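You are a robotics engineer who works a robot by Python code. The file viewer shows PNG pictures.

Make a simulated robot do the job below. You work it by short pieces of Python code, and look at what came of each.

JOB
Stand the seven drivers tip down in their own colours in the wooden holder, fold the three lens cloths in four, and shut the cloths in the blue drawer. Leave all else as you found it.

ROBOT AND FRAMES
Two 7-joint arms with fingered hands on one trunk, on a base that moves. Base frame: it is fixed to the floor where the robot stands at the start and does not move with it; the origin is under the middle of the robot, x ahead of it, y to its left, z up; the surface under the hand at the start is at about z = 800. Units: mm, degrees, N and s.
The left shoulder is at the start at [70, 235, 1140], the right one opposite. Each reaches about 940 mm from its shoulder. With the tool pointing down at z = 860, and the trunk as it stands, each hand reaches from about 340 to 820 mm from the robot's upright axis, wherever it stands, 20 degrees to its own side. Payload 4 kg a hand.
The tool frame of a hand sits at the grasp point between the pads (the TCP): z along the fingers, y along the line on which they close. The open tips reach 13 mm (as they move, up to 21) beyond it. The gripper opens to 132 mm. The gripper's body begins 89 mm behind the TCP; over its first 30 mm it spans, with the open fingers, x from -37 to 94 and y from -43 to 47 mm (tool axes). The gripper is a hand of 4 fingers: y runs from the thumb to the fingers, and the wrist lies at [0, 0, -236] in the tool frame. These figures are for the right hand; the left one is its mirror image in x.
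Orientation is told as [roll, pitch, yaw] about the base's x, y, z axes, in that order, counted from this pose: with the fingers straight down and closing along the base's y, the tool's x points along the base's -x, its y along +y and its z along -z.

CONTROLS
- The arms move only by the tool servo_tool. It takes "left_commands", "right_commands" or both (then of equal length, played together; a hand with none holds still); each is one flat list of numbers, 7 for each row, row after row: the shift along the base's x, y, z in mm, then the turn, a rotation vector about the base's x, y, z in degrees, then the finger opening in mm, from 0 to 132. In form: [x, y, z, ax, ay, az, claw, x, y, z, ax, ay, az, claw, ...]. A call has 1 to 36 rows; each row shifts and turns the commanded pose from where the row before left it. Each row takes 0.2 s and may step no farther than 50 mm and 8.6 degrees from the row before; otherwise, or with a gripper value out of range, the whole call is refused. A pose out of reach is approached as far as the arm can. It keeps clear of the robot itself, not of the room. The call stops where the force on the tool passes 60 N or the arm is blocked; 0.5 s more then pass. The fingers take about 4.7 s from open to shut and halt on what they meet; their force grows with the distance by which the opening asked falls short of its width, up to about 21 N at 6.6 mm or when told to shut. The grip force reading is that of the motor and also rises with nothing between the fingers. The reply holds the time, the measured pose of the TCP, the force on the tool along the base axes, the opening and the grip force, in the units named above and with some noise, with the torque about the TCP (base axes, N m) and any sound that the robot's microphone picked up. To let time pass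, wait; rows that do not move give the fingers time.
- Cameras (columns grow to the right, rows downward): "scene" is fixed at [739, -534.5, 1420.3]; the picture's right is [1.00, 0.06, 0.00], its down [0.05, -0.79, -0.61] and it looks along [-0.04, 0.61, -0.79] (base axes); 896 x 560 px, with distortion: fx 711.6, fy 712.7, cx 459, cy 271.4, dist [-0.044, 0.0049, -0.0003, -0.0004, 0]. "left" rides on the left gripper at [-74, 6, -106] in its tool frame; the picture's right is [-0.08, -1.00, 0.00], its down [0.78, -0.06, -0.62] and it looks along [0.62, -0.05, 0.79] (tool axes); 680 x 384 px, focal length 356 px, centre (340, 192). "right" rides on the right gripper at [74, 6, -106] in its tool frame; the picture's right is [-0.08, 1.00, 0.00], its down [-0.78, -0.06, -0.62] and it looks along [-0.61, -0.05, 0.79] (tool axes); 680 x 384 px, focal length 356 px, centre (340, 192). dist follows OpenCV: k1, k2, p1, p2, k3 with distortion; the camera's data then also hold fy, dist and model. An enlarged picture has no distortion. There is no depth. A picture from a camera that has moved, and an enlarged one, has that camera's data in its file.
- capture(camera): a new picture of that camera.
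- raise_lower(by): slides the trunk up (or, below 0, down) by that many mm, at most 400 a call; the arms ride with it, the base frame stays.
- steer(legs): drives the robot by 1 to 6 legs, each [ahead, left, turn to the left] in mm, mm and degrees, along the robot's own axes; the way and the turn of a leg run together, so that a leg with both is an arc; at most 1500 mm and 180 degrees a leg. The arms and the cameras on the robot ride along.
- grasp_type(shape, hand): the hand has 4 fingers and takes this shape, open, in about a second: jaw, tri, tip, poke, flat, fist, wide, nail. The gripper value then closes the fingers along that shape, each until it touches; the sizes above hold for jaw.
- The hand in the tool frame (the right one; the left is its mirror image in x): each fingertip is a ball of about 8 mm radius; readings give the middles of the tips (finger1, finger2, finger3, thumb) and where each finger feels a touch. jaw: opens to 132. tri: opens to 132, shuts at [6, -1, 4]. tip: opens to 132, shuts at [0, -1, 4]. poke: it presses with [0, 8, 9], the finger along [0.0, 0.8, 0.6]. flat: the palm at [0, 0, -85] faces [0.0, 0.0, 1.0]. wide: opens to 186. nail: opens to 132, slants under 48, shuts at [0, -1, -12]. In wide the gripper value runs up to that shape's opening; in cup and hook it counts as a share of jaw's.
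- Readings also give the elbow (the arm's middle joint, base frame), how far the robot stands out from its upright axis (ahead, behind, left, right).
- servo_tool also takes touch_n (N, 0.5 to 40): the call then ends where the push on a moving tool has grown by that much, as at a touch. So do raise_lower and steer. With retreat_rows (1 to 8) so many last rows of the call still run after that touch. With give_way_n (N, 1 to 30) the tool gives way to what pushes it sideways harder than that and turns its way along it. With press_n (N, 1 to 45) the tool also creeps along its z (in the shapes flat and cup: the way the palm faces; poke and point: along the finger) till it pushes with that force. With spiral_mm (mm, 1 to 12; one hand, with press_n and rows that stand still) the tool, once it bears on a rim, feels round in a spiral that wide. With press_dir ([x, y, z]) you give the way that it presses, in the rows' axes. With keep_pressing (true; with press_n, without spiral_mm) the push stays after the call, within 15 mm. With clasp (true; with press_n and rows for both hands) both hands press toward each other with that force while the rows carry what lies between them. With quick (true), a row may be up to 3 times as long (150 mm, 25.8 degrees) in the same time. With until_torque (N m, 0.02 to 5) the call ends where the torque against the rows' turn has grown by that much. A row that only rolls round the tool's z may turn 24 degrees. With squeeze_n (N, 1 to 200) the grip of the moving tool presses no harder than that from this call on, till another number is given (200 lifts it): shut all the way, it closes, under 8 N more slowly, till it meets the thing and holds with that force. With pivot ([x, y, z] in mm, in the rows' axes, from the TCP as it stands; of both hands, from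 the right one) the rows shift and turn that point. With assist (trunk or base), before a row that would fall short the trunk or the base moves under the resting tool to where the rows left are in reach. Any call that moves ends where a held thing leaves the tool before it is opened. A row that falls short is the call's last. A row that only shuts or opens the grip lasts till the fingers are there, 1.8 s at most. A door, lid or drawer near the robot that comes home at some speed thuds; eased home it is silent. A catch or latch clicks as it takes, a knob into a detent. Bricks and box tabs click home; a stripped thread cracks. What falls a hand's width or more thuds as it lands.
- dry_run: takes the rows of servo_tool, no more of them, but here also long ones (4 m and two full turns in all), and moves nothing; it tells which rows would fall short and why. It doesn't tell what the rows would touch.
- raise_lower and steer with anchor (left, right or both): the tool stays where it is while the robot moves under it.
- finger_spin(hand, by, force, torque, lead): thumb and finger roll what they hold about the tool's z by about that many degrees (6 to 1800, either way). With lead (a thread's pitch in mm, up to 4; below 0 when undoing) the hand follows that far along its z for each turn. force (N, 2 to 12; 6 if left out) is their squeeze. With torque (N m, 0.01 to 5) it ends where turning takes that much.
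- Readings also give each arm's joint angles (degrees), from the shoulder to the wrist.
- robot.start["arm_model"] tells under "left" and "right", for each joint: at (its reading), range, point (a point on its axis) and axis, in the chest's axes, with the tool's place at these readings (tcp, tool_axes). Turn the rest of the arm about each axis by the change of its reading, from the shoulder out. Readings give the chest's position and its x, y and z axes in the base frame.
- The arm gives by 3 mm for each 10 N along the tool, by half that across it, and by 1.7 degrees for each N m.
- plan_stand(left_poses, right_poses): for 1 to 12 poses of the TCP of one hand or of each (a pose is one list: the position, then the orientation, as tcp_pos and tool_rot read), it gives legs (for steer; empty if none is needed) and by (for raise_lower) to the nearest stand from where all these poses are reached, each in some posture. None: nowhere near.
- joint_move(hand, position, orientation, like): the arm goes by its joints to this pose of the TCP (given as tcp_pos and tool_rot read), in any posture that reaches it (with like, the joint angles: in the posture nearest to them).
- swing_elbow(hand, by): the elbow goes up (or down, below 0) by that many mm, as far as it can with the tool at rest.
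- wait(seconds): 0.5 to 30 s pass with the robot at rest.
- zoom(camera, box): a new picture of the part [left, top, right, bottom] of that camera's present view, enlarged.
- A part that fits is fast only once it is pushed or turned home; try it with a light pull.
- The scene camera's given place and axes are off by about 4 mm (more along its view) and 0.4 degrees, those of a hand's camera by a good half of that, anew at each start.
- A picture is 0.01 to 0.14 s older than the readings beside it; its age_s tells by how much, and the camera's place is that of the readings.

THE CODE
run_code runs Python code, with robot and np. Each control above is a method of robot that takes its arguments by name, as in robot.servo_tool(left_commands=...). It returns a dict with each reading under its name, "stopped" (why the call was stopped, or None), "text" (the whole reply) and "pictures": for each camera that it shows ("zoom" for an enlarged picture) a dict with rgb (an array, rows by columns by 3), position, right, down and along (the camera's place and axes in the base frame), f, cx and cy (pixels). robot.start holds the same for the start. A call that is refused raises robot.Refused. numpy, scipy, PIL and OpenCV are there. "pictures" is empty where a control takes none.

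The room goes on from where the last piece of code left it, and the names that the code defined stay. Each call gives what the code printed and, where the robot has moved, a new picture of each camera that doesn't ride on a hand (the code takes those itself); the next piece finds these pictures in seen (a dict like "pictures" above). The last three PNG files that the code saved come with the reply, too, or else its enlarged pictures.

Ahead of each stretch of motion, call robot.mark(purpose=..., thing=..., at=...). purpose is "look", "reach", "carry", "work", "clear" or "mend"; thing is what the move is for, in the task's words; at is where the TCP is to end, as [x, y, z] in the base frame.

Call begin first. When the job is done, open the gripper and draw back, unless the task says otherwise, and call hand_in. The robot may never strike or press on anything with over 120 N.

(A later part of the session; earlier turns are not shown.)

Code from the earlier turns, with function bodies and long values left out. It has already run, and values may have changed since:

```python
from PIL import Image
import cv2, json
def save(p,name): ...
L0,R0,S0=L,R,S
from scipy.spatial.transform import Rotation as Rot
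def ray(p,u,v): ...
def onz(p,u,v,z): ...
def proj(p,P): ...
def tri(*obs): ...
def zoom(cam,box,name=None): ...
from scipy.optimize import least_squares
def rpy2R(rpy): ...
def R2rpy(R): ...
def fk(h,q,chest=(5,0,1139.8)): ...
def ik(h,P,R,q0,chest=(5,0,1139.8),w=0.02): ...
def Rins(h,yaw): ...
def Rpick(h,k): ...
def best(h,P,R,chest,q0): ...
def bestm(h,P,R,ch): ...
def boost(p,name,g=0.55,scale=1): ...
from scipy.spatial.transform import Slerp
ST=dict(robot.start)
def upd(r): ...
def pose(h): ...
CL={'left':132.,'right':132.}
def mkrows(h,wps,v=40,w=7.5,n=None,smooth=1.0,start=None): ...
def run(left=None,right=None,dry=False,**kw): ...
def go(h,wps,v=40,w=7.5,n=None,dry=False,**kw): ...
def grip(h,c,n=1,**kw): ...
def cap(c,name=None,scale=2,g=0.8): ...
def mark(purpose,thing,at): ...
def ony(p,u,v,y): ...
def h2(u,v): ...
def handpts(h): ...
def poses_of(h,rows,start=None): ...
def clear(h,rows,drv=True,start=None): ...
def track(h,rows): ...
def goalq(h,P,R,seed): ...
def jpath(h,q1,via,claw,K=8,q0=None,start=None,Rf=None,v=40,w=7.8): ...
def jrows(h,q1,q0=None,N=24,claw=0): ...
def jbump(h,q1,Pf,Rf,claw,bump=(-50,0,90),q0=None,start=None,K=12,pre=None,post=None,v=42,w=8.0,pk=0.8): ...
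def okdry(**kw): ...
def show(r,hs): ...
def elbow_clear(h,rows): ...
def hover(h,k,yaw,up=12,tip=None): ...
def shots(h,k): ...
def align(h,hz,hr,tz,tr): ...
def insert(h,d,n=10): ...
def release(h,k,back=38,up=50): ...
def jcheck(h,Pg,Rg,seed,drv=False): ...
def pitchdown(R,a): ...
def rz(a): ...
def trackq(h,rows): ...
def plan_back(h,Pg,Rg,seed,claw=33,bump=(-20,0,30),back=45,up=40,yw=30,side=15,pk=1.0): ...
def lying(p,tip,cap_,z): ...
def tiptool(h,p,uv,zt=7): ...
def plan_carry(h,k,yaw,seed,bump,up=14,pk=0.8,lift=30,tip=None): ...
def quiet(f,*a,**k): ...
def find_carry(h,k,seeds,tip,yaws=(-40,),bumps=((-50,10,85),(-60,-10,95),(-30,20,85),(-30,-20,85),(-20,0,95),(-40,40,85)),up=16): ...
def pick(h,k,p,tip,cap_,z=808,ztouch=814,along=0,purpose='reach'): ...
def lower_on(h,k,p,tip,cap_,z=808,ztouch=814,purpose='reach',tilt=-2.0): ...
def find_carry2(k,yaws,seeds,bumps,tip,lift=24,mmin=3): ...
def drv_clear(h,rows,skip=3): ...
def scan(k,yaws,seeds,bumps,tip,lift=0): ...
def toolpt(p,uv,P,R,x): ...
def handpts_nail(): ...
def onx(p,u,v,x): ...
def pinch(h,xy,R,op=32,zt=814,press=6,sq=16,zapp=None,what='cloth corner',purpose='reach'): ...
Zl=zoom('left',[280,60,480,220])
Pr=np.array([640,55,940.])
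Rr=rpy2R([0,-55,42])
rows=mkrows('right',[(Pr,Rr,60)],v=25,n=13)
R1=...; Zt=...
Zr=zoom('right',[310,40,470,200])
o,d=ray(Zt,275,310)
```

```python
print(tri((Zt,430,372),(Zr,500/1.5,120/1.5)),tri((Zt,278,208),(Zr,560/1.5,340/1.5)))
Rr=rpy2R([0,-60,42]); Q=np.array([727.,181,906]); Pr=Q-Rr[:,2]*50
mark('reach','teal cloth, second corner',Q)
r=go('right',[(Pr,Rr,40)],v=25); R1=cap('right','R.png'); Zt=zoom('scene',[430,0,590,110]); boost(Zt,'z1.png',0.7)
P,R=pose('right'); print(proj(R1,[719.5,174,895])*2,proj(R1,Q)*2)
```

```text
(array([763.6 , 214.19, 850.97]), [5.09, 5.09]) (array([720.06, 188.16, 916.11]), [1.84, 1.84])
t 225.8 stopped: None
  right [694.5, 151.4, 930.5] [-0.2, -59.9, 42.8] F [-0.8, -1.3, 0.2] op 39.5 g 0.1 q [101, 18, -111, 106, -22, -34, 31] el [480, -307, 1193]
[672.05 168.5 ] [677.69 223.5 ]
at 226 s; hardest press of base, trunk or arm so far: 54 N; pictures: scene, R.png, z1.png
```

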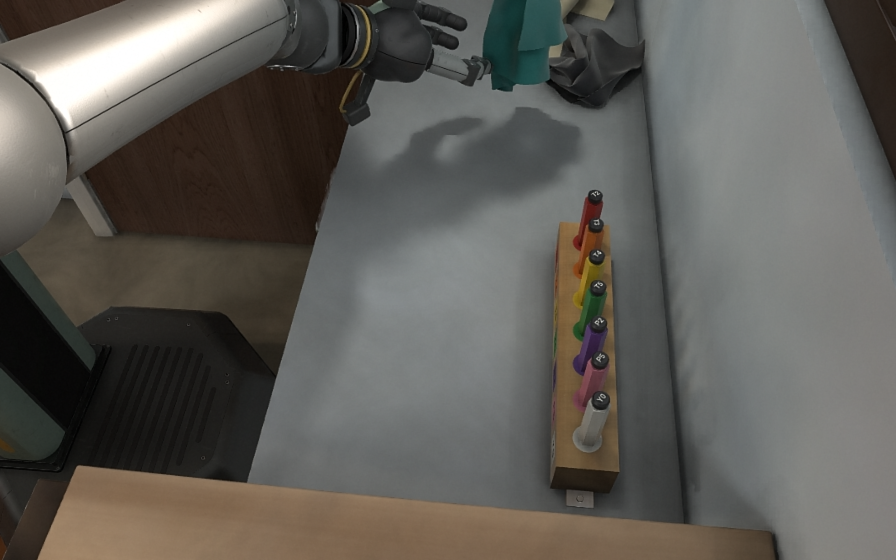

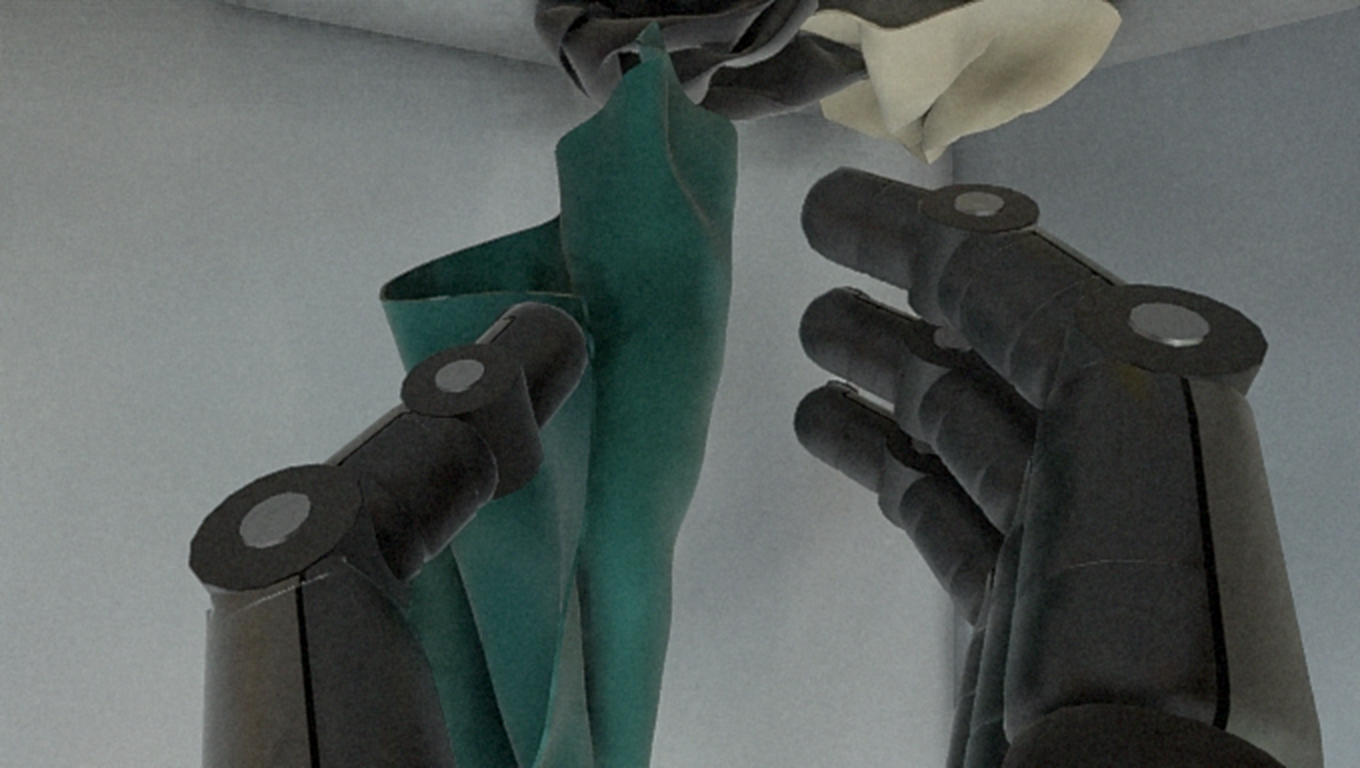

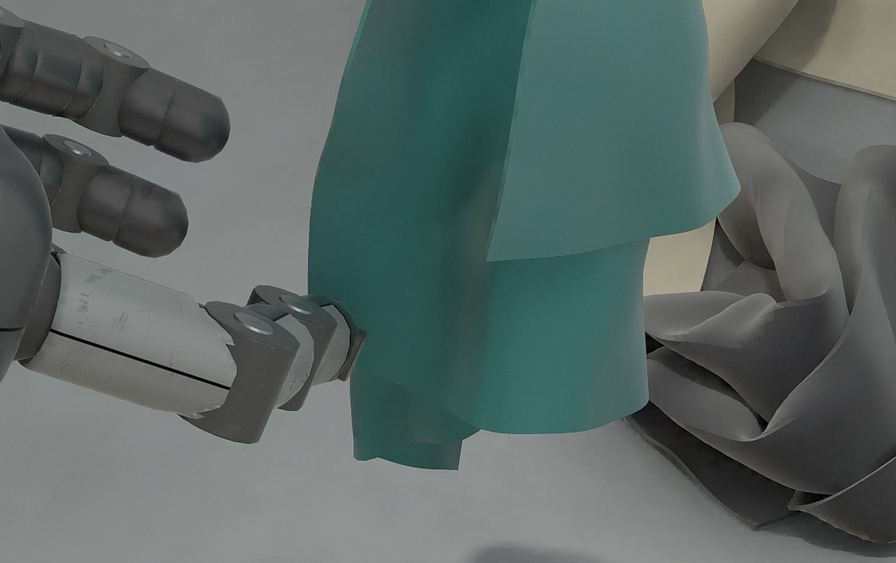

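```python
Zr=zoom('right',[260,0,400,160]); 
def stretch(p,name,scale=1.5,lo=1,hi=99):
    a=cv2.GaussianBlur(p['rgb'].astype(np.float32),(0,0),0.8); l,h_=np.percentile(a,[lo,hi]); a=np.clip((a-l)/(h_-l),0,1)**0.7*255
    im=Image.fromarray(a.astype(np.uint8)); im.resize((int(im.width*scale),int(im.height*scale)),Image.LANCZOS).save(name)
stretch(Zr,'z2.png',2,1,80)
print(proj(Zr,[719,188,885])*2,proj(Zr,[719.5,174,895])*2)
Zl=cap('left','L.png')
for X in ([719,188,885],[719.5,174,895],[762,185,917]): print(proj(Zl,X)*2)
```

```text
[817.71 303.52] [708.92 404.47]
[575.48 367.64]
[599.44 382.23]
[629.21 285.04]
at 226 s; hardest press of base, trunk or arm so far: 54 N; pictures: z2.png, L.png
```

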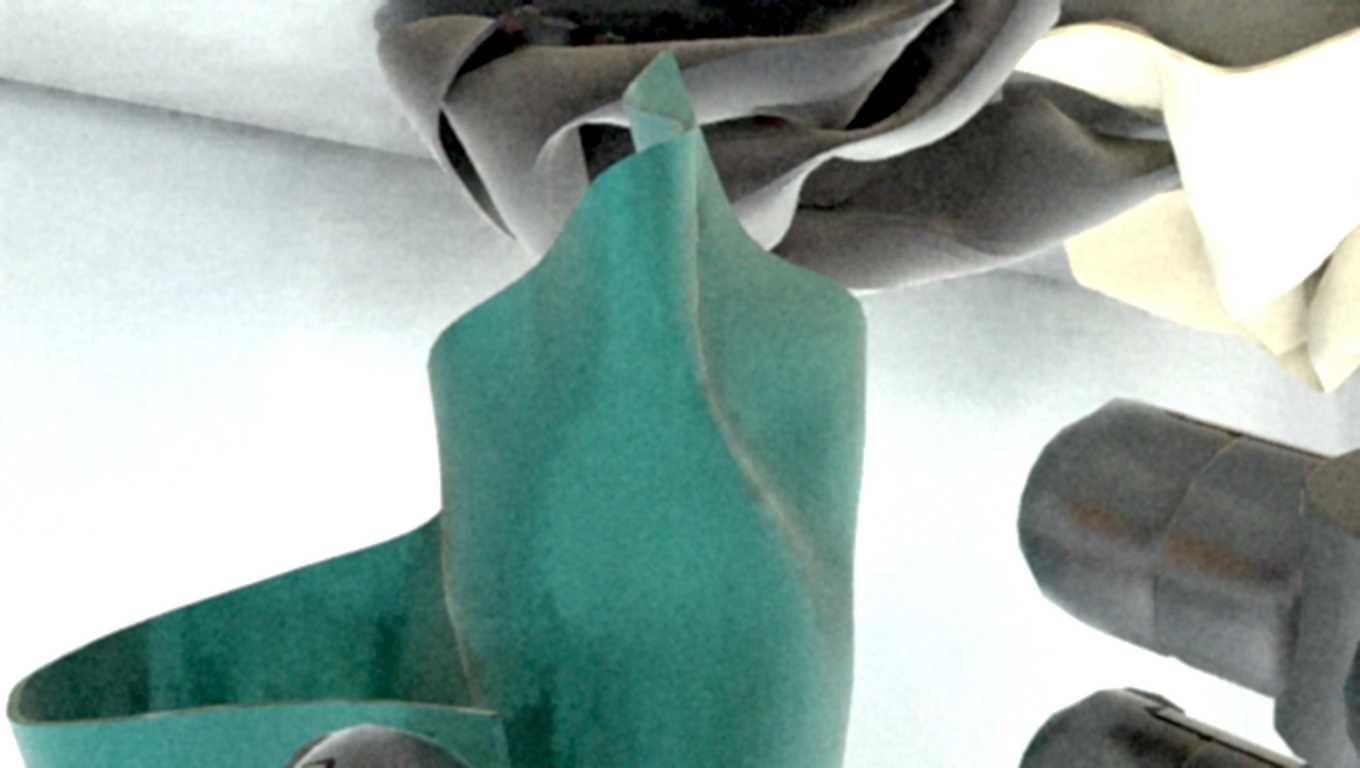

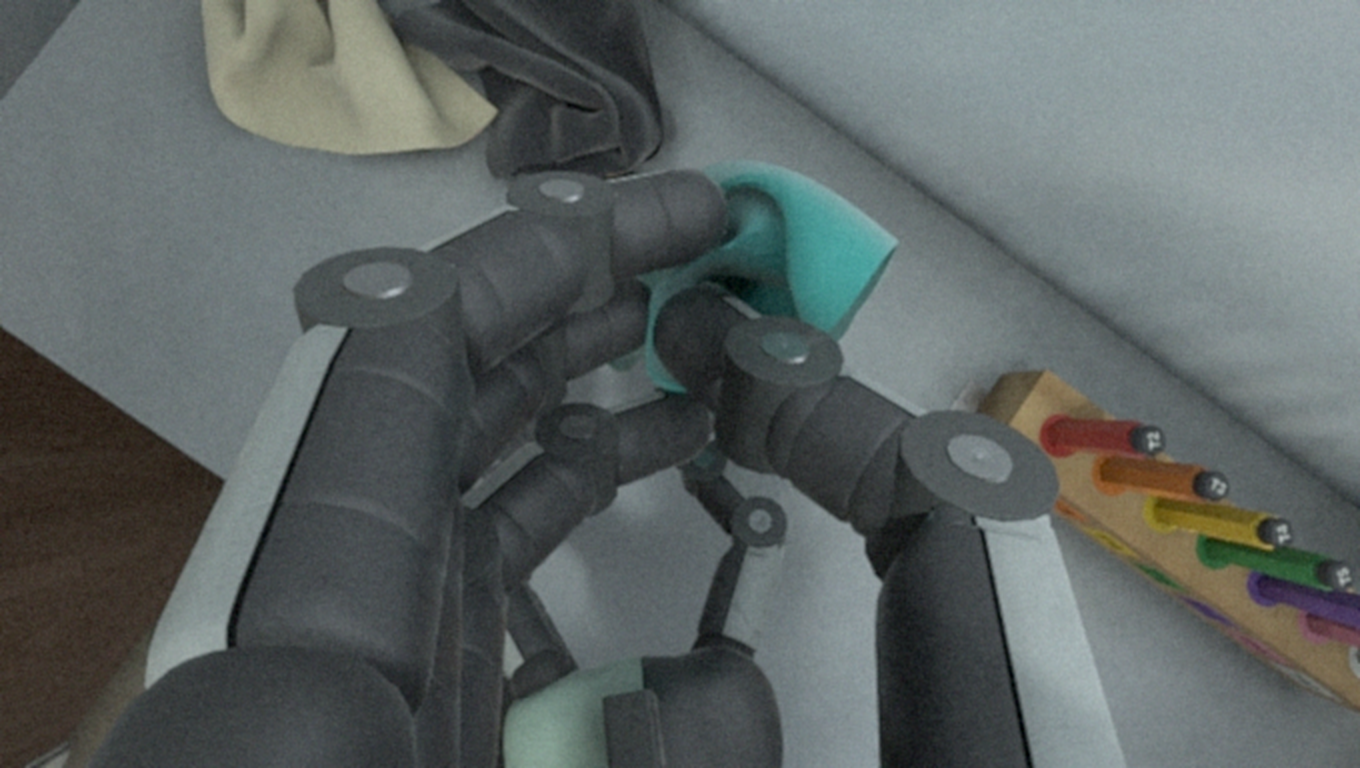

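```python
P,R=pose('right'); Q=np.array([726.5,182,904]); Pr=Q-R[:,2]*4+R[:,1]*1
r=go('right',[(Pr,R,30)],v=12); R1=cap('right','R.png'); Zt=zoom('scene',[430,0,590,110]); boost(Zt,'z1.png',0.7)
```

```text
t 227.5 stopped: None
  right [723.8, 180.5, 906.4] [-0.2, -60.0, 42.8] F [-0.5, -1.2, 0.5] op 29.6 g 0.1 q [98, 12, -112, 96, -19, -32, 28] el [489, -272, 1175]
at 228 s; hardest press of base, trunk or arm so far: 54 N; pictures: scene, R.png, z1.png
```

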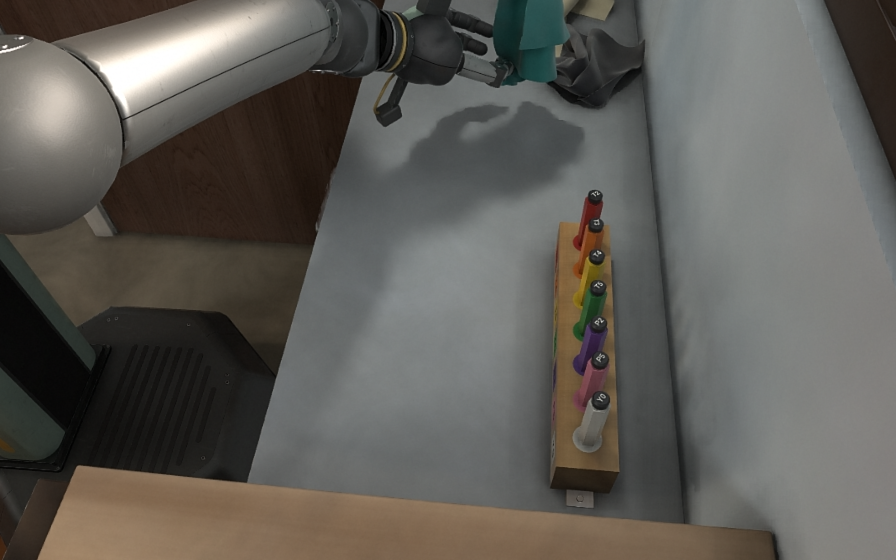

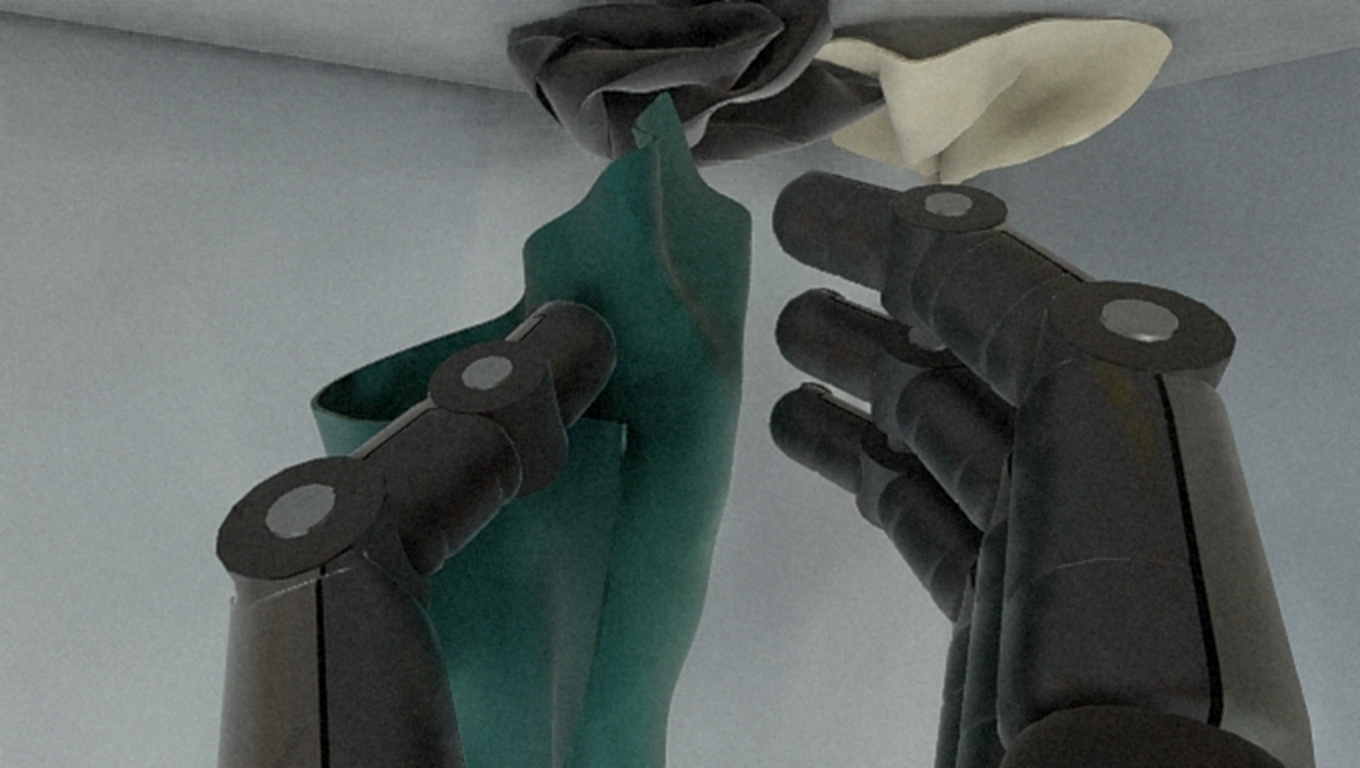

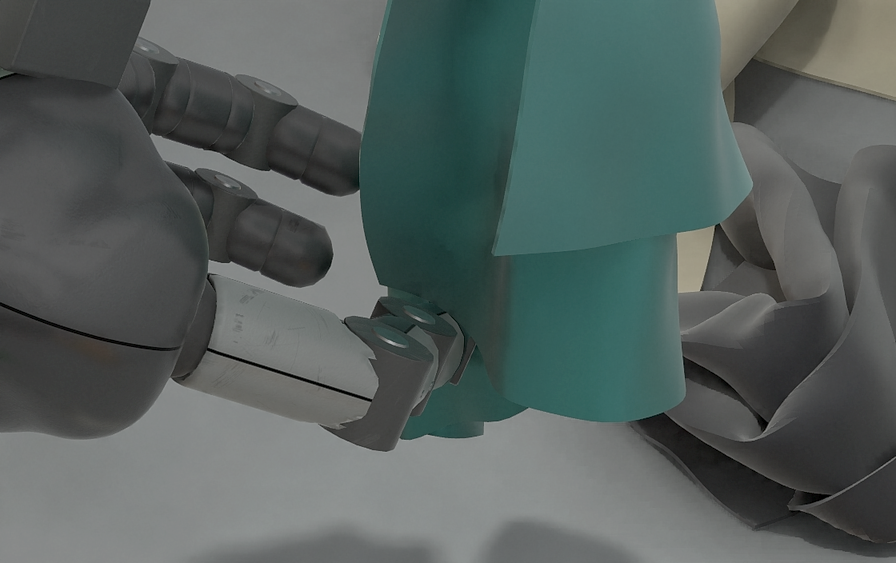

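```python
P,R=pose('right')
o,d=ray(Zt,380,285)
for y in range(180,250,10): X=o+d*(y-o[1])/d[1]; print(y,X,proj(R1,X)*2,R.T@(X-P))
for f in ST['right_fingertips']: print(proj(Zt,P+R@np.array(f)))
print('B',tri((Zt,493,255),(R1,*h2(626,423))))
print('D',tri((Zt,484,435),(R1,*h2(667,91))))
Zr=zoom('right',[270,30,430,230]); stretch(Zr,'z2.png',2,1,80)
```

```text
180 [738.68 180.   913.71] [627.81 379.73] [-11.62 -10.46   5.55]
190 [738.68 190.   906.62] [664.77 338.69] [-8.87 -3.09 14.95]
200 [738.67 200.   899.53] [699.09 300.58] [-6.13  4.29 24.35]
210 [738.67 210.   892.44] [731.04 265.09] [-3.38 11.66 33.75]
220 [738.67 220.   885.35] [760.87 231.97] [-0.64 19.03 43.15]
230 [738.66 230.   878.26] [788.78 200.98] [ 2.11 26.41 52.55]
240 [738.66 240.   871.17] [814.95 171.92] [ 4.85 33.78 61.95]
[226.1  348.85]
[262.43 261.68]
[306.2  170.03]
[391.29 357.15]
B (array([761.51, 189.62, 922.48]), [5.94, 5.94])
D (array([766.36, 216.59, 846.86]), [2.08, 2.08])
at 228 s; hardest press of base, trunk or arm so far: 54 N; pictures: z2.png
```

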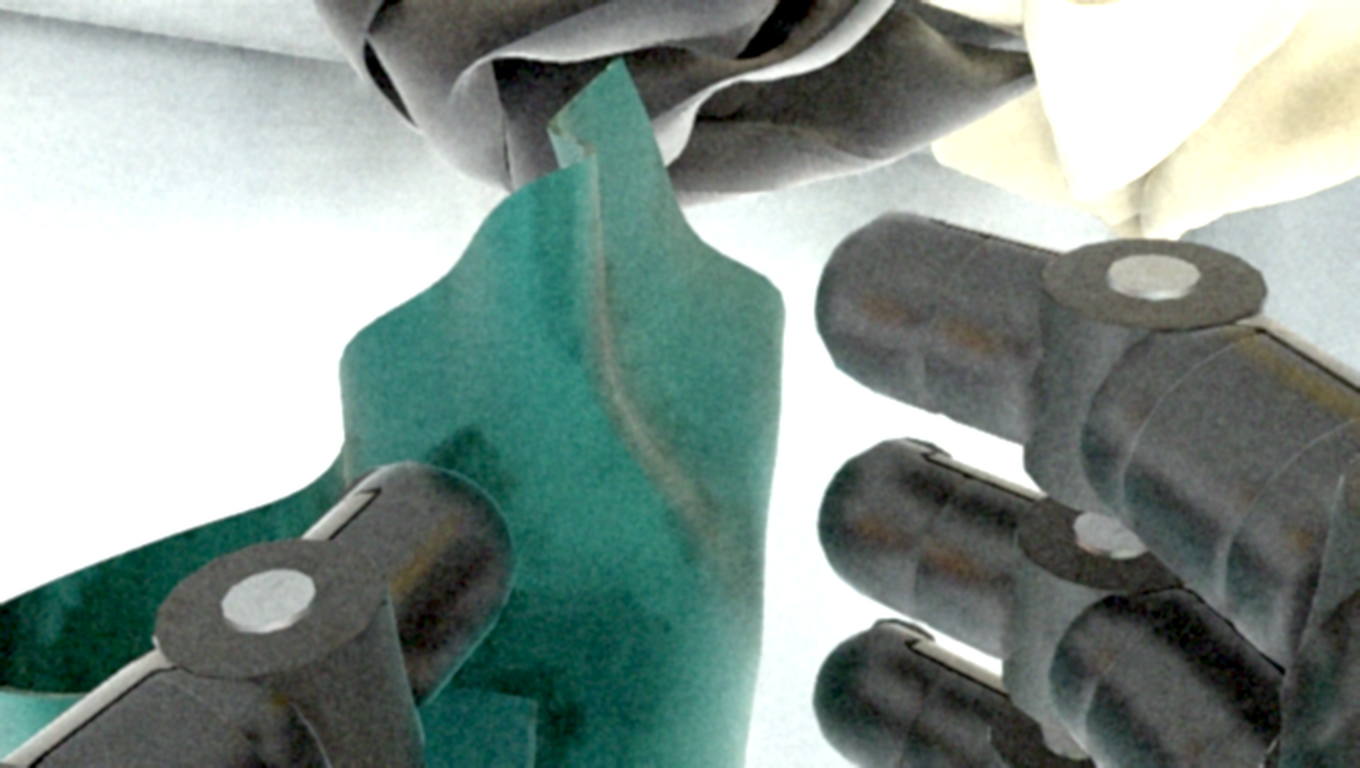

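```python
def shifted(p,off):
    q=dict(p); q['position']=np.array(p['position'],float)-np.array(off); return q
obs=[(1,(303,253)),(2,(340,163))]
def f(o):
    q=shifted(Zt,o); return np.r_[np.concatenate([proj(q,P+R@np.array(ST['right_fingertips'][i]))-uv for i,uv in obs]),0.05*o]
SO={'right':least_squares(f,np.zeros(3)).x}; print(SO)
Zs=shifted(Zt,SO['right'])
print('B',tri((Zs,493,255),(R1,*h2(626,423))),'D',tri((Zs,484,435),(R1,*h2(667,91))))
o,d=ray(Zs,380,285)
for y in range(180,230,5): X=o+d*(y-o[1])/d[1]; print(y,X,proj(Zr,X)*2,R.T@(X-P))
```

```text
{'right': array([  8.19,  27.04, -15.89])}
B (array([754.58, 185.46, 921.56]), [5.1, 5.1]) D (array([758.64, 209.26, 848.81]), [3.04, 3.04])
180 [730.48 180.   910.43] [588.64 585.54] [-5.77 -4.9   1.95]
185 [730.47 185.   906.88] [625.63 543.99] [-4.39 -1.21  6.65]
190 [730.47 190.   903.34] [661.19 504.04] [-3.02  2.48 11.35]
195 [730.47 195.   899.79] [695.4  465.62] [-1.65  6.16 16.05]
200 [730.47 200.   896.25] [728.33 428.63] [-0.28  9.85 20.75]
205 [730.47 205.   892.7 ] [760.06 393.  ] [ 1.09 13.54 25.45]
210 [730.46 210.   889.16] [790.64 358.65] [ 2.47 17.22 30.15]
215 [730.46 215.   885.61] [820.14 325.51] [ 3.84 20.91 34.86]
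220 [730.46 220.   882.07] [848.61 293.53] [ 5.21 24.6  39.56]
225 [730.46 225.   878.52] [876.12 262.63] [ 6.58 28.28 44.26]
at 228 s; hardest press of base, trunk or arm so far: 54 N; pictures: none, as the robot has not moved
```

```python
Rprev=[R1]
Rr=rpy2R([0,-58,8]); Pr=np.array([672,180,925.])
rows=mkrows('right',[(P-R[:,2]*20,R,34),(Pr,Rr,40)],v=15,w=6)
if okdry(right=np.vstack([rows,[[45,5,-25,0,0,0,40]]])) and elbow_clear('right',rows)>20:
    mark('mend','teal cloth, second corner',[720,185,900]); r=run(right=rows); R1=cap('right','R.png'); Zt=zoom('scene',[430,0,590,110]); boost(Zt,'z1.png',0.7)
    Zr=zoom('right',[240,0,440,200]); stretch(Zr,'z2.png',2,1,80)
```

```text
every row is in reach
right fingertips at the last pose, as now bent (base frame): [[706.0, 207.0, 878.0], [718.0, 209.0, 898.0], [730.0, 210.0, 917.0], [723.0, 162.0, 898.0]]
elbow: cabinet 144 left wall 389 q end [  98.  -12. -101.   88.  -81.  -50.   94.] [ 474. -123. 1182.]
t 230.3 stopped: None
  right [671.9, 181.2, 925.4] [0.3, -58.0, 7.6] F [-0.3, -0.8, 0.0] op 38.7 g 0.0 q [97, -13, -99, 88, -84, -51, 95] el [475, -121, 1176]
at 232 s; hardest press of base, trunk or arm so far: 54 N; pictures: scene, R.png, z1.png, z2.png
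```

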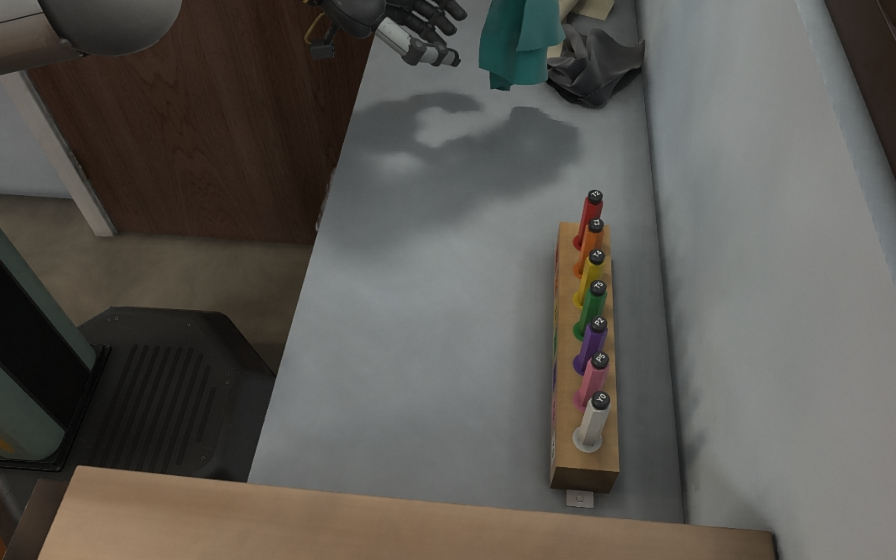

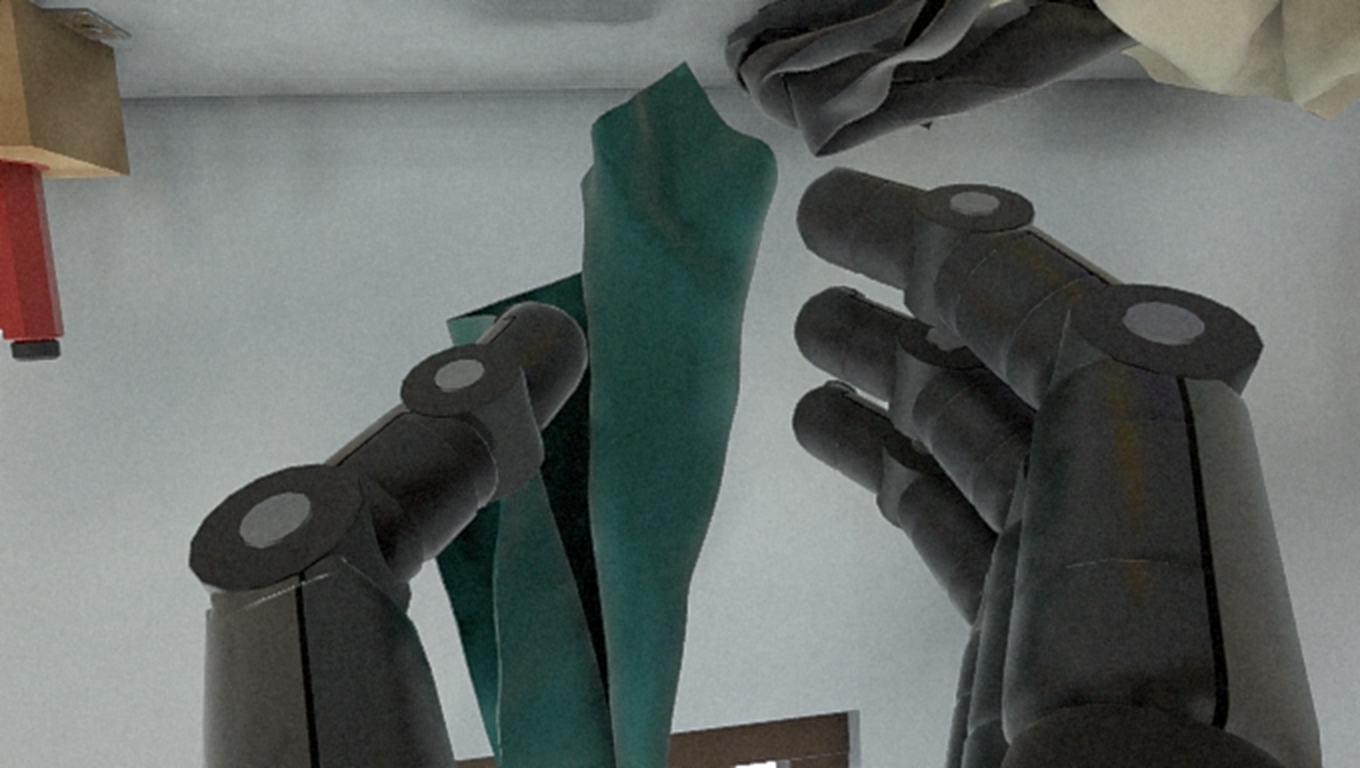

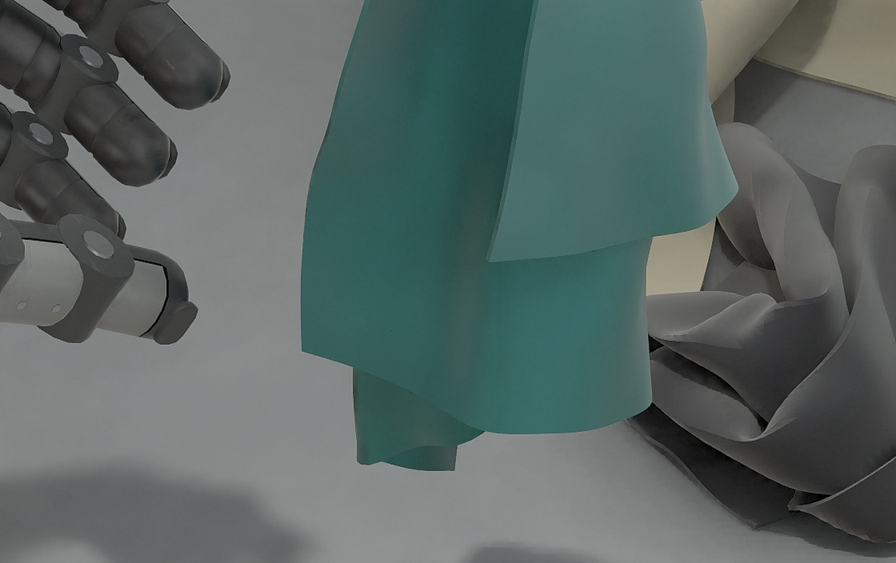

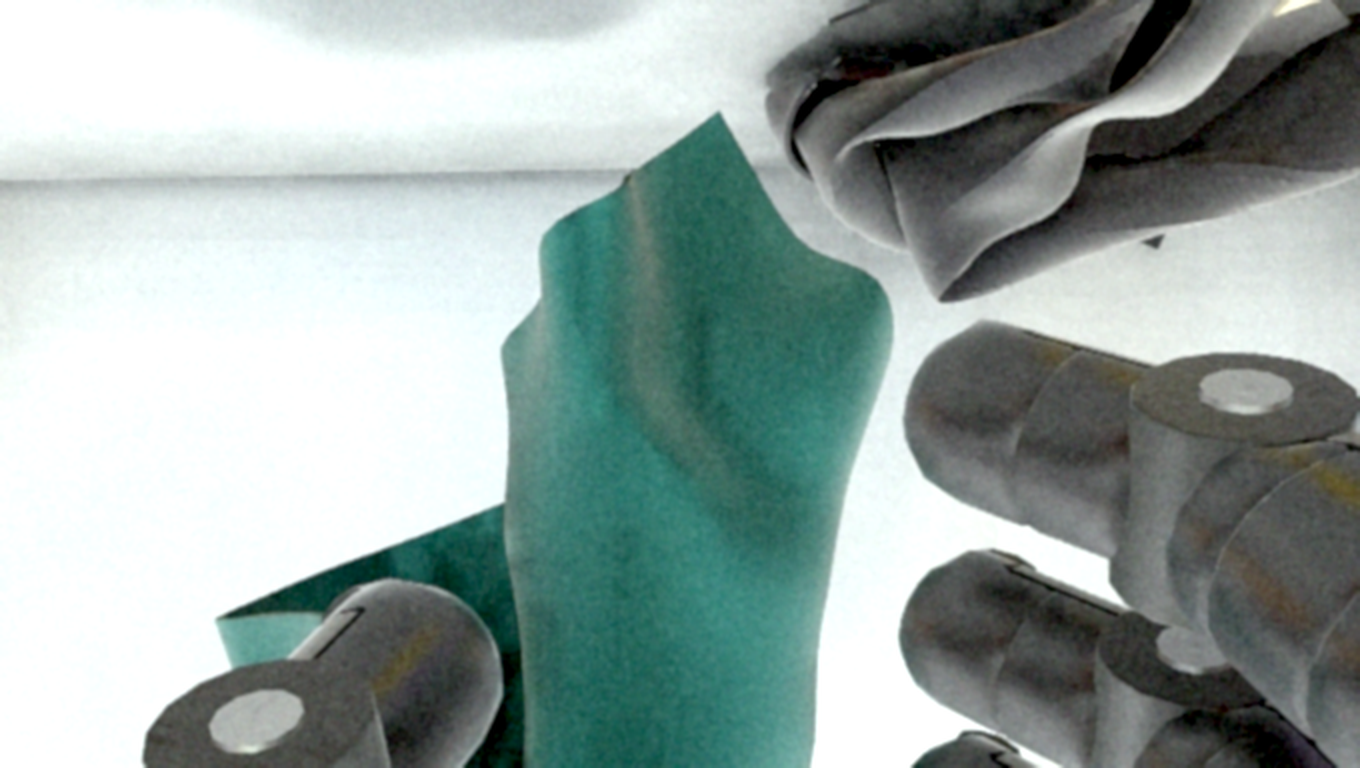

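```python
P,R=pose('right')
for f_ in ST['right_fingertips']: print(proj(Zt,P+R@np.array(f_)))
obs=[(1,(140,155)),(2,(192,75)),(3,(160,295))]
SO['right']=least_squares(lambda o:np.r_[np.concatenate([proj(shifted(Zt,o),P+R@np.array(ST['right_fingertips'][i]))-uv for i,uv in obs]),0.8*o],np.zeros(3)).x; print(SO)
Zs=shifted(Zt,SO['right'])
im=np.array(Image.open('z2.png'))
for uv,col in [((302,351),(255,0,0)),((456,470),(255,255,0)),((357,462),(0,0,255)),((650,405),(255,0,255)),((480,430),(255,128,0)),((489,262),(255,255,255)),((305,200),(0,0,0))]:
    o,d=ray(Zs,*uv)
    for y in range(150,260,10):
        X=o+d*(y-o[1])/d[1]; q=(proj(Zr,X)*2).astype(int); cv2.circle(im,tuple(int(v) for v in q),4,col,-1)
        if y%50==0: cv2.putText(im,str(y),(int(q[0])+5,int(q[1])),0,0.6,col,2)
Image.fromarray(im).save('z2.png')
```

```text
[ 52.16 243.21]
[102.96 165.69]
[152.39  89.09]
[117.53 312.76]
{'right': array([8.93, 3.02, 2.08])}
at 232 s; hardest press of base, trunk or arm so far: 54 N; pictures: z2.png
```

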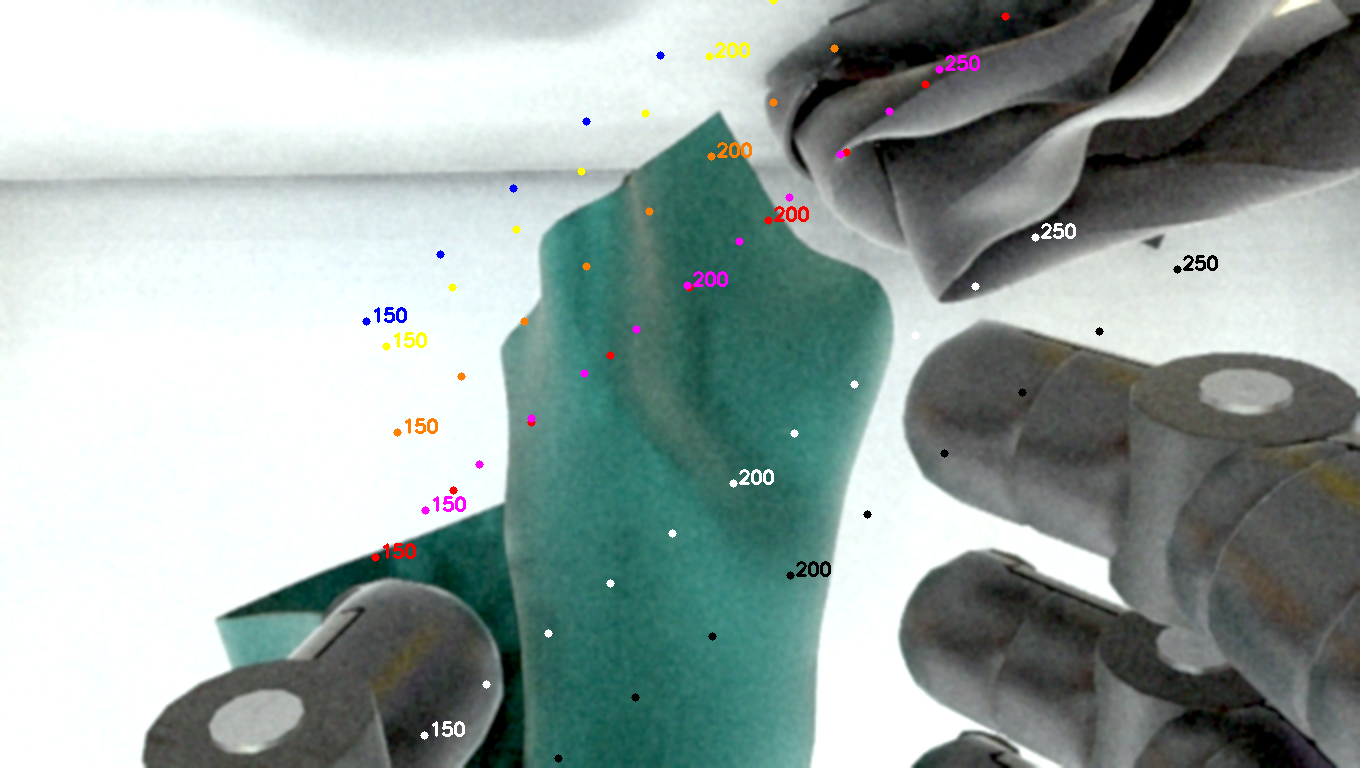

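```python
P,R=pose('right'); ct=R.T@(R1['position']-P); ax={k:R.T@R1[k] for k in ('right','down','along')}
def campose(P,rpy):
    R=rpy2R(rpy); q={k:R@v for k,v in ax.items()}; q.update(position=np.array(P)+R@ct,f=R1['f'],cx=340.,cy=192.); return q
V1=campose([640.3,56.2,940.4],[-0.1,-55,41.7]); V2=campose([694.5,151.4,930.5],[-0.2,-59.9,42.8])
for n,a,b,c in [('B',(730,287),(585,297),None),('fold',(598,287),(381,293),(448,320)),('D',(760,123),(655,22),(685,62)),('shoulder',(811,190),(737,125),(774,152)),('creasetop',(773,145),(665,55),(637,95)),('leftsh',(702,203),(557,147),(582,180))]:
    o=[(V1,*h2(*a)),(V2,*h2(*b))]+([(R1,*h2(*c))] if c else []); X,e=tri(*o); print(n,X,e,'scene',proj(Zs,X),'now',proj(R1,X)*2)
print(tri((V1,*h2(730,287)),(V2,*h2(585,297)),(Zs,489,262)))
```

```text
B [730.83 156.14 920.72] [0.61, 0.61] scene [383.64 306.56] now [557.17 323.26]
fold [764.24 121.87 917.19] [1.28, 1.63, 0.63] scene [528.95 419.72] now [449.33 318.29]
D [748.88 196.1  850.84] [0.77, 0.76, 0.24] scene [448.79 449.52] now [684.98  60.7 ]
shoulder [742.3  218.14 877.29] [0.41, 0.73, 0.67] scene [429.96 304.78] now [773.44 148.93]
creasetop [728.14 181.02 866.46] [0.7, 1.22, 1.01] scene [366.02 432.88] now [637.88  98.69]
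leftsh [752.9  165.24 883.31] [1.56, 1.39, 2.51] scene [471.17 420.65] now [583.78 188.47]
(array([754.05, 174.32, 919.94]), [3.24, 2.88, 0.87])
at 232 s; hardest press of base, trunk or arm so far: 54 N; pictures: none, as the robot has not moved
```

```python
X,e=tri((V1,*h2(730,287)),(V2,*h2(585,297)),(Zs,302,351)); print(X,e,proj(R1,X)*2)
print(tri((Rprev[0],*h2(626,423)),(Zs,380,285)))
for a,b in [((722,470),(588,470)),((715,545),(578,580))]: print(tri((V1,*h2(*a)),(V2,*h2(*b))))
for uv in [(305,200),(335,90)]:
    o,d=ray(Zs,*uv); print([ (o+d*(y-o[1])/d[1]).round(0).tolist()+[(proj(R1,o+d*(y-o[1])/d[1])*2).round(0).tolist()] for y in (140,150,160)])
Cc=X
Rr=rpy2R([0,-58,3]); Q=Cc+[11,-4,9]; Pr=Q-Rr[:,2]*4
rows=mkrows('right',[(Pr-Rr[:,2]*32,Rr,26),(Pr,Rr,26)],v=14); okdry(right=rows); print(Pr,elbow_clear('right',rows))
```

```text
[712.82 141.45 920.85] [2.25, 2.87, 1.81] [487.31 329.27]
(array([728.85, 170.19, 918.3 ]), [1.77, 1.77])
(array([795.86, 198.58, 990.45]), [11.12, 11.12])
(array([ 805.08,  197.54, 1030.27]), [9.97, 9.97])
[[713.0, 140.0, 959.0, [497.0, 490.0]], [712.0, 150.0, 952.0, [537.0, 458.0]], [712.0, 160.0, 945.0, [577.0, 426.0]]]
[[718.0, 140.0, 985.0, [511.0, 590.0]], [718.0, 150.0, 979.0, [549.0, 561.0]], [718.0, 160.0, 973.0, [587.0, 532.0]]]
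every row is in reach
right fingertips at the last pose, as now bent (base frame): [[711.0, 163.0, 910.0], [723.0, 164.0, 929.0], [735.0, 165.0, 949.0], [725.0, 107.0, 930.0]]
elbow: cabinet 252 left wall 388 q end [ 103.  -10. -107.   86.  -75.  -43.   94.] [ 475. -140. 1212.]
[720.43 137.27 931.97] 251.930125804699
at 232 s; hardest press of base, trunk or arm so far: 54 N; pictures: scene
```

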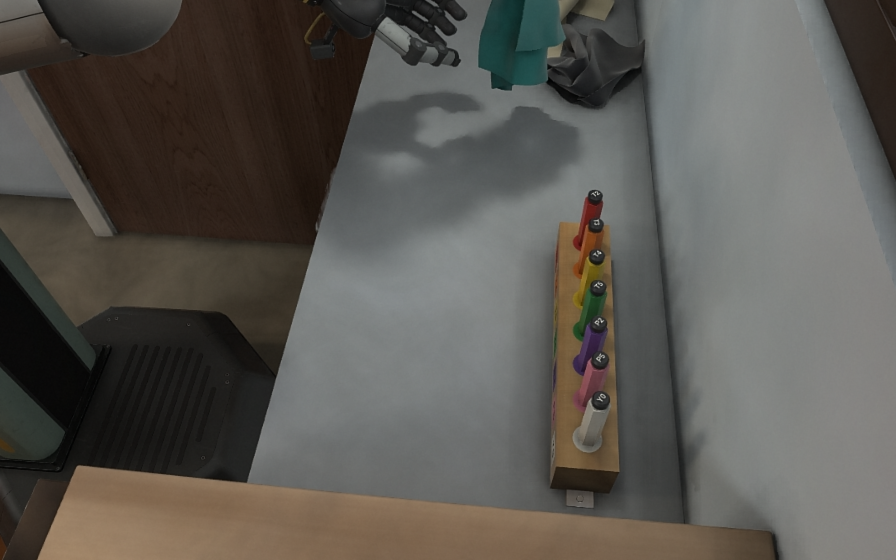

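```python
Rr=rpy2R([0,-70,5]); Q=Cc+[10,-4,9]; Pr=Q-Rr[:,2]*4
rows=mkrows('right',[(Pr-Rr[:,2]*34,Rr,22),(Pr,Rr,22)],v=14,w=5)
if okdry(right=rows) and elbow_clear('right',rows)>20:
    mark('reach','teal cloth, second corner',Pr); r=run(right=rows); R1=cap('right','R.png'); Zt=zoom('scene',[430,0,590,110]); boost(Zt,'z1.png',0.7)
```

```text
every row is in reach
right fingertips at the last pose, as now bent (base frame): [[713.0, 163.0, 908.0], [721.0, 164.0, 929.0], [729.0, 165.0, 951.0], [725.0, 107.0, 930.0]]
elbow: cabinet 252 left wall 389 q end [ 107.  -15. -119.   90.  -73.  -52.  107.] [ 462. -110. 1225.]
t 234.7 stopped: None
  right [719.2, 136.8, 931.3] [-0.9, -69.8, 5.8] F [-0.5, -1.0, 0.1] op 21.6 g 0.2 q [107, -15, -118, 91, -75, -52, 107] el [464, -113, 1223]
at 235 s; hardest press of base, trunk or arm so far: 54 N; pictures: scene, R.png, z1.png
```

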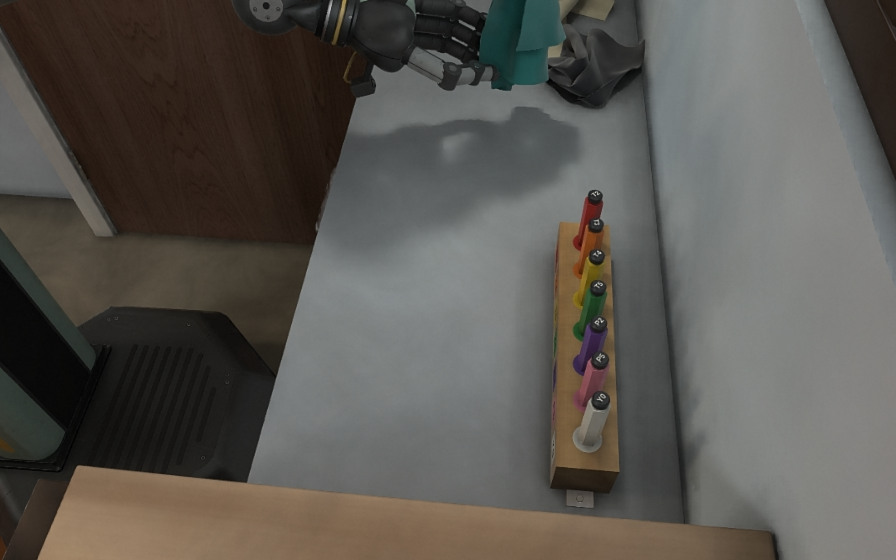

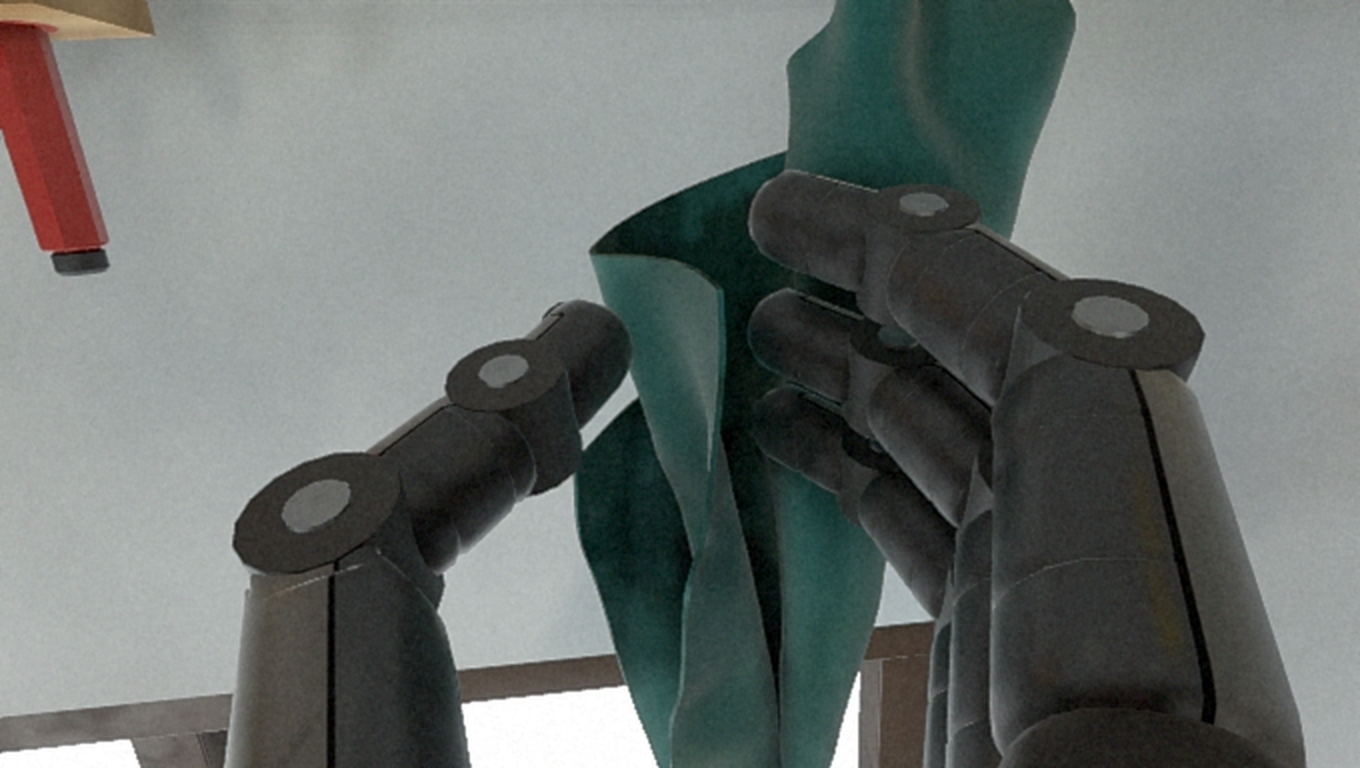

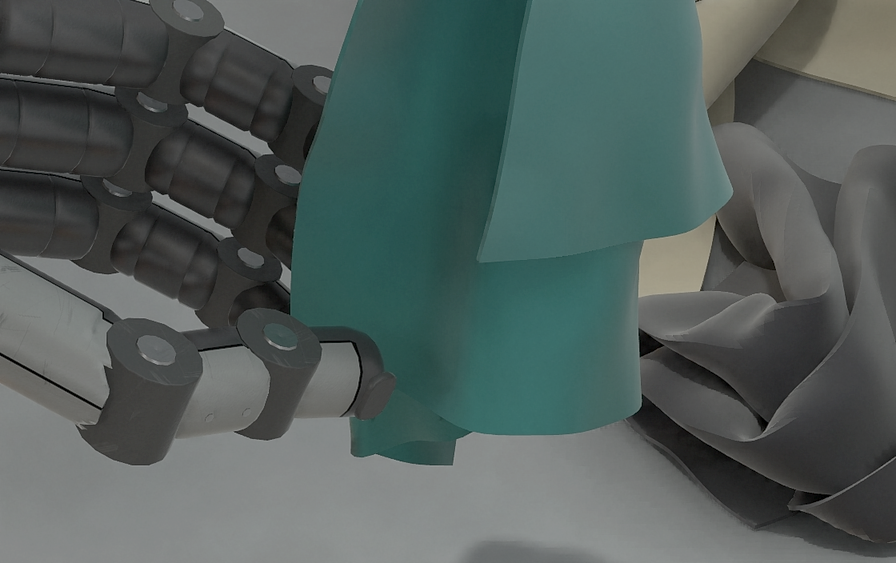

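```python
r=run(right=[[0,1.5,0,0,0,0,12],[0,1.5,0,0,0,0,0],[0,0,0,0,0,0,0],[0,0,0,0,0,0,0]],squeeze_n=18); print(r['right_fingertips'])
R1=cap('right','R.png')
def tilt(yaw,fwd=0,left=0):
    """tool down at this yaw, fingers leaned toward +x by fwd and toward +y by left"""
    return Rot.from_euler('x',left,degrees=True).as_matrix()@Rot.from_euler('y',-fwd,degrees=True).as_matrix()@rpy2R([0,0,yaw])
PL,RL=pose('left'); PR,RR=pose('right')
PL1=np.array([715,140,1040.]); RL1=tilt(-35,28,-8); RR1=tilt(85,28,8)
v0=PR-PL; v1=np.array([0,-166.,0]); n0,n1=np.linalg.norm(v0),np.linalg.norm(v1); ang=np.arccos(v0@v1/n0/n1); print(n0)
sl=Slerp([0,1],Rot.from_matrix([RL,RL1])); sr=Slerp([0,1],Rot.from_matrix([RR,RR1])); wl=[];wr=[]
for t in np.linspace(0,1,7)[1:]:
    v=(np.sin((1-t)*ang)*v0/n0+np.sin(t*ang)*v1/n1)/np.sin(ang)*(n0*(1-t)+n1*t-14*np.sin(np.pi*t))
    p=PL*(1-t)+PL1*t; wl.append((p,sl(t).as_matrix(),0)); wr.append((p+v,sr(t).as_matrix(),0))
def sync(wl,wr,N):
    """both hands through equally many waypoints at the same times"""
    out={}
    for h,w in (('left',wl),('right',wr)):
        if w is None: continue
        P0,R0_=pose(h); Ps=np.array([P0]+[x[0] for x in w],float); Rs=Rot.from_matrix(np.array([R0_]+[x[1] for x in w])); Cs=[CL[h]]+[x[2] for x in w]
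        s=np.linspace(0,1,len(Ps)); wt=np.ones(N); wt[0]=wt[-1]=0.35; wt[1]=wt[-2]=0.75; t=np.r_[0,np.cumsum(wt)]/wt.sum(); t[-1]=1
        from scipy.interpolate import PchipInterpolator
        Pp=PchipInterpolator(s,Ps)(t); Rr=Slerp(s,Rs)(np.clip(t,0,1)); C=np.interp(t,s,Cs)
        out[h]=np.array([np.r_[Pp[i]-Pp[i-1],np.degrees((Rr[i]*Rr[i-1].inv()).as_rotvec()),C[i]] for i in range(1,N+1)])
        print(h,'max step',np.linalg.norm(out[h][:,:3],axis=1).max().round(1),np.linalg.norm(out[h][:,3:6],axis=1).max().round(1))
    return out
rw=sync(wl,wr,18); elbow_clear('left',rw['left']); elbow_clear('right',rw['right']); okdry(**rw)
```

```text
t 236.1 stopped: None
  right [719.1, 139.8, 931.4] [-0.9, -69.7, 5.8] F [-0.4, -1.2, 0.1] op 0.0 g 0.7 q [107, -15, -118, 90, -75, -52, 107] el [463, -111, 1222]
   ['left_mean force: [-0.59, -0.08, -0.12]', 'right_mean force: [-0.34, -1.15, 0.04]']
[[23.2, 4.7, 6.0], [-0.3, 7.2, 6.8], [-22.3, 2.9, 4.8], [0.2, -10.8, 4.6]]
166.93630521848752
left max step 3.8 3.8
right max step 15.0 5.2
elbow: cabinet 488 left wall 163 q end [ 138.   27. -129.  102.  -50.   14. -137.] [ 371.  380. 1369.]
elbow: cabinet 275 left wall 416 q end [ 139.   12. -130.   97.  -45.   17.    5.] [ 384. -273. 1390.]
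every row is in reach
left fingertips at the last pose, as now bent (base frame): [[733.0, 128.0, 1049.0], [725.0, 149.0, 1036.0], [699.0, 151.0, 1029.0], [714.0, 137.0, 1039.0]]
right fingertips at the last pose, as now bent (base frame): [[718.0, -50.0, 1037.0], [708.0, -24.0, 1026.0], [724.0, -6.0, 1047.0], [717.0, -27.0, 1039.0]]
at 237 s; hardest press of base, trunk or arm so far: 54 N; pictures: scene, R.png
```

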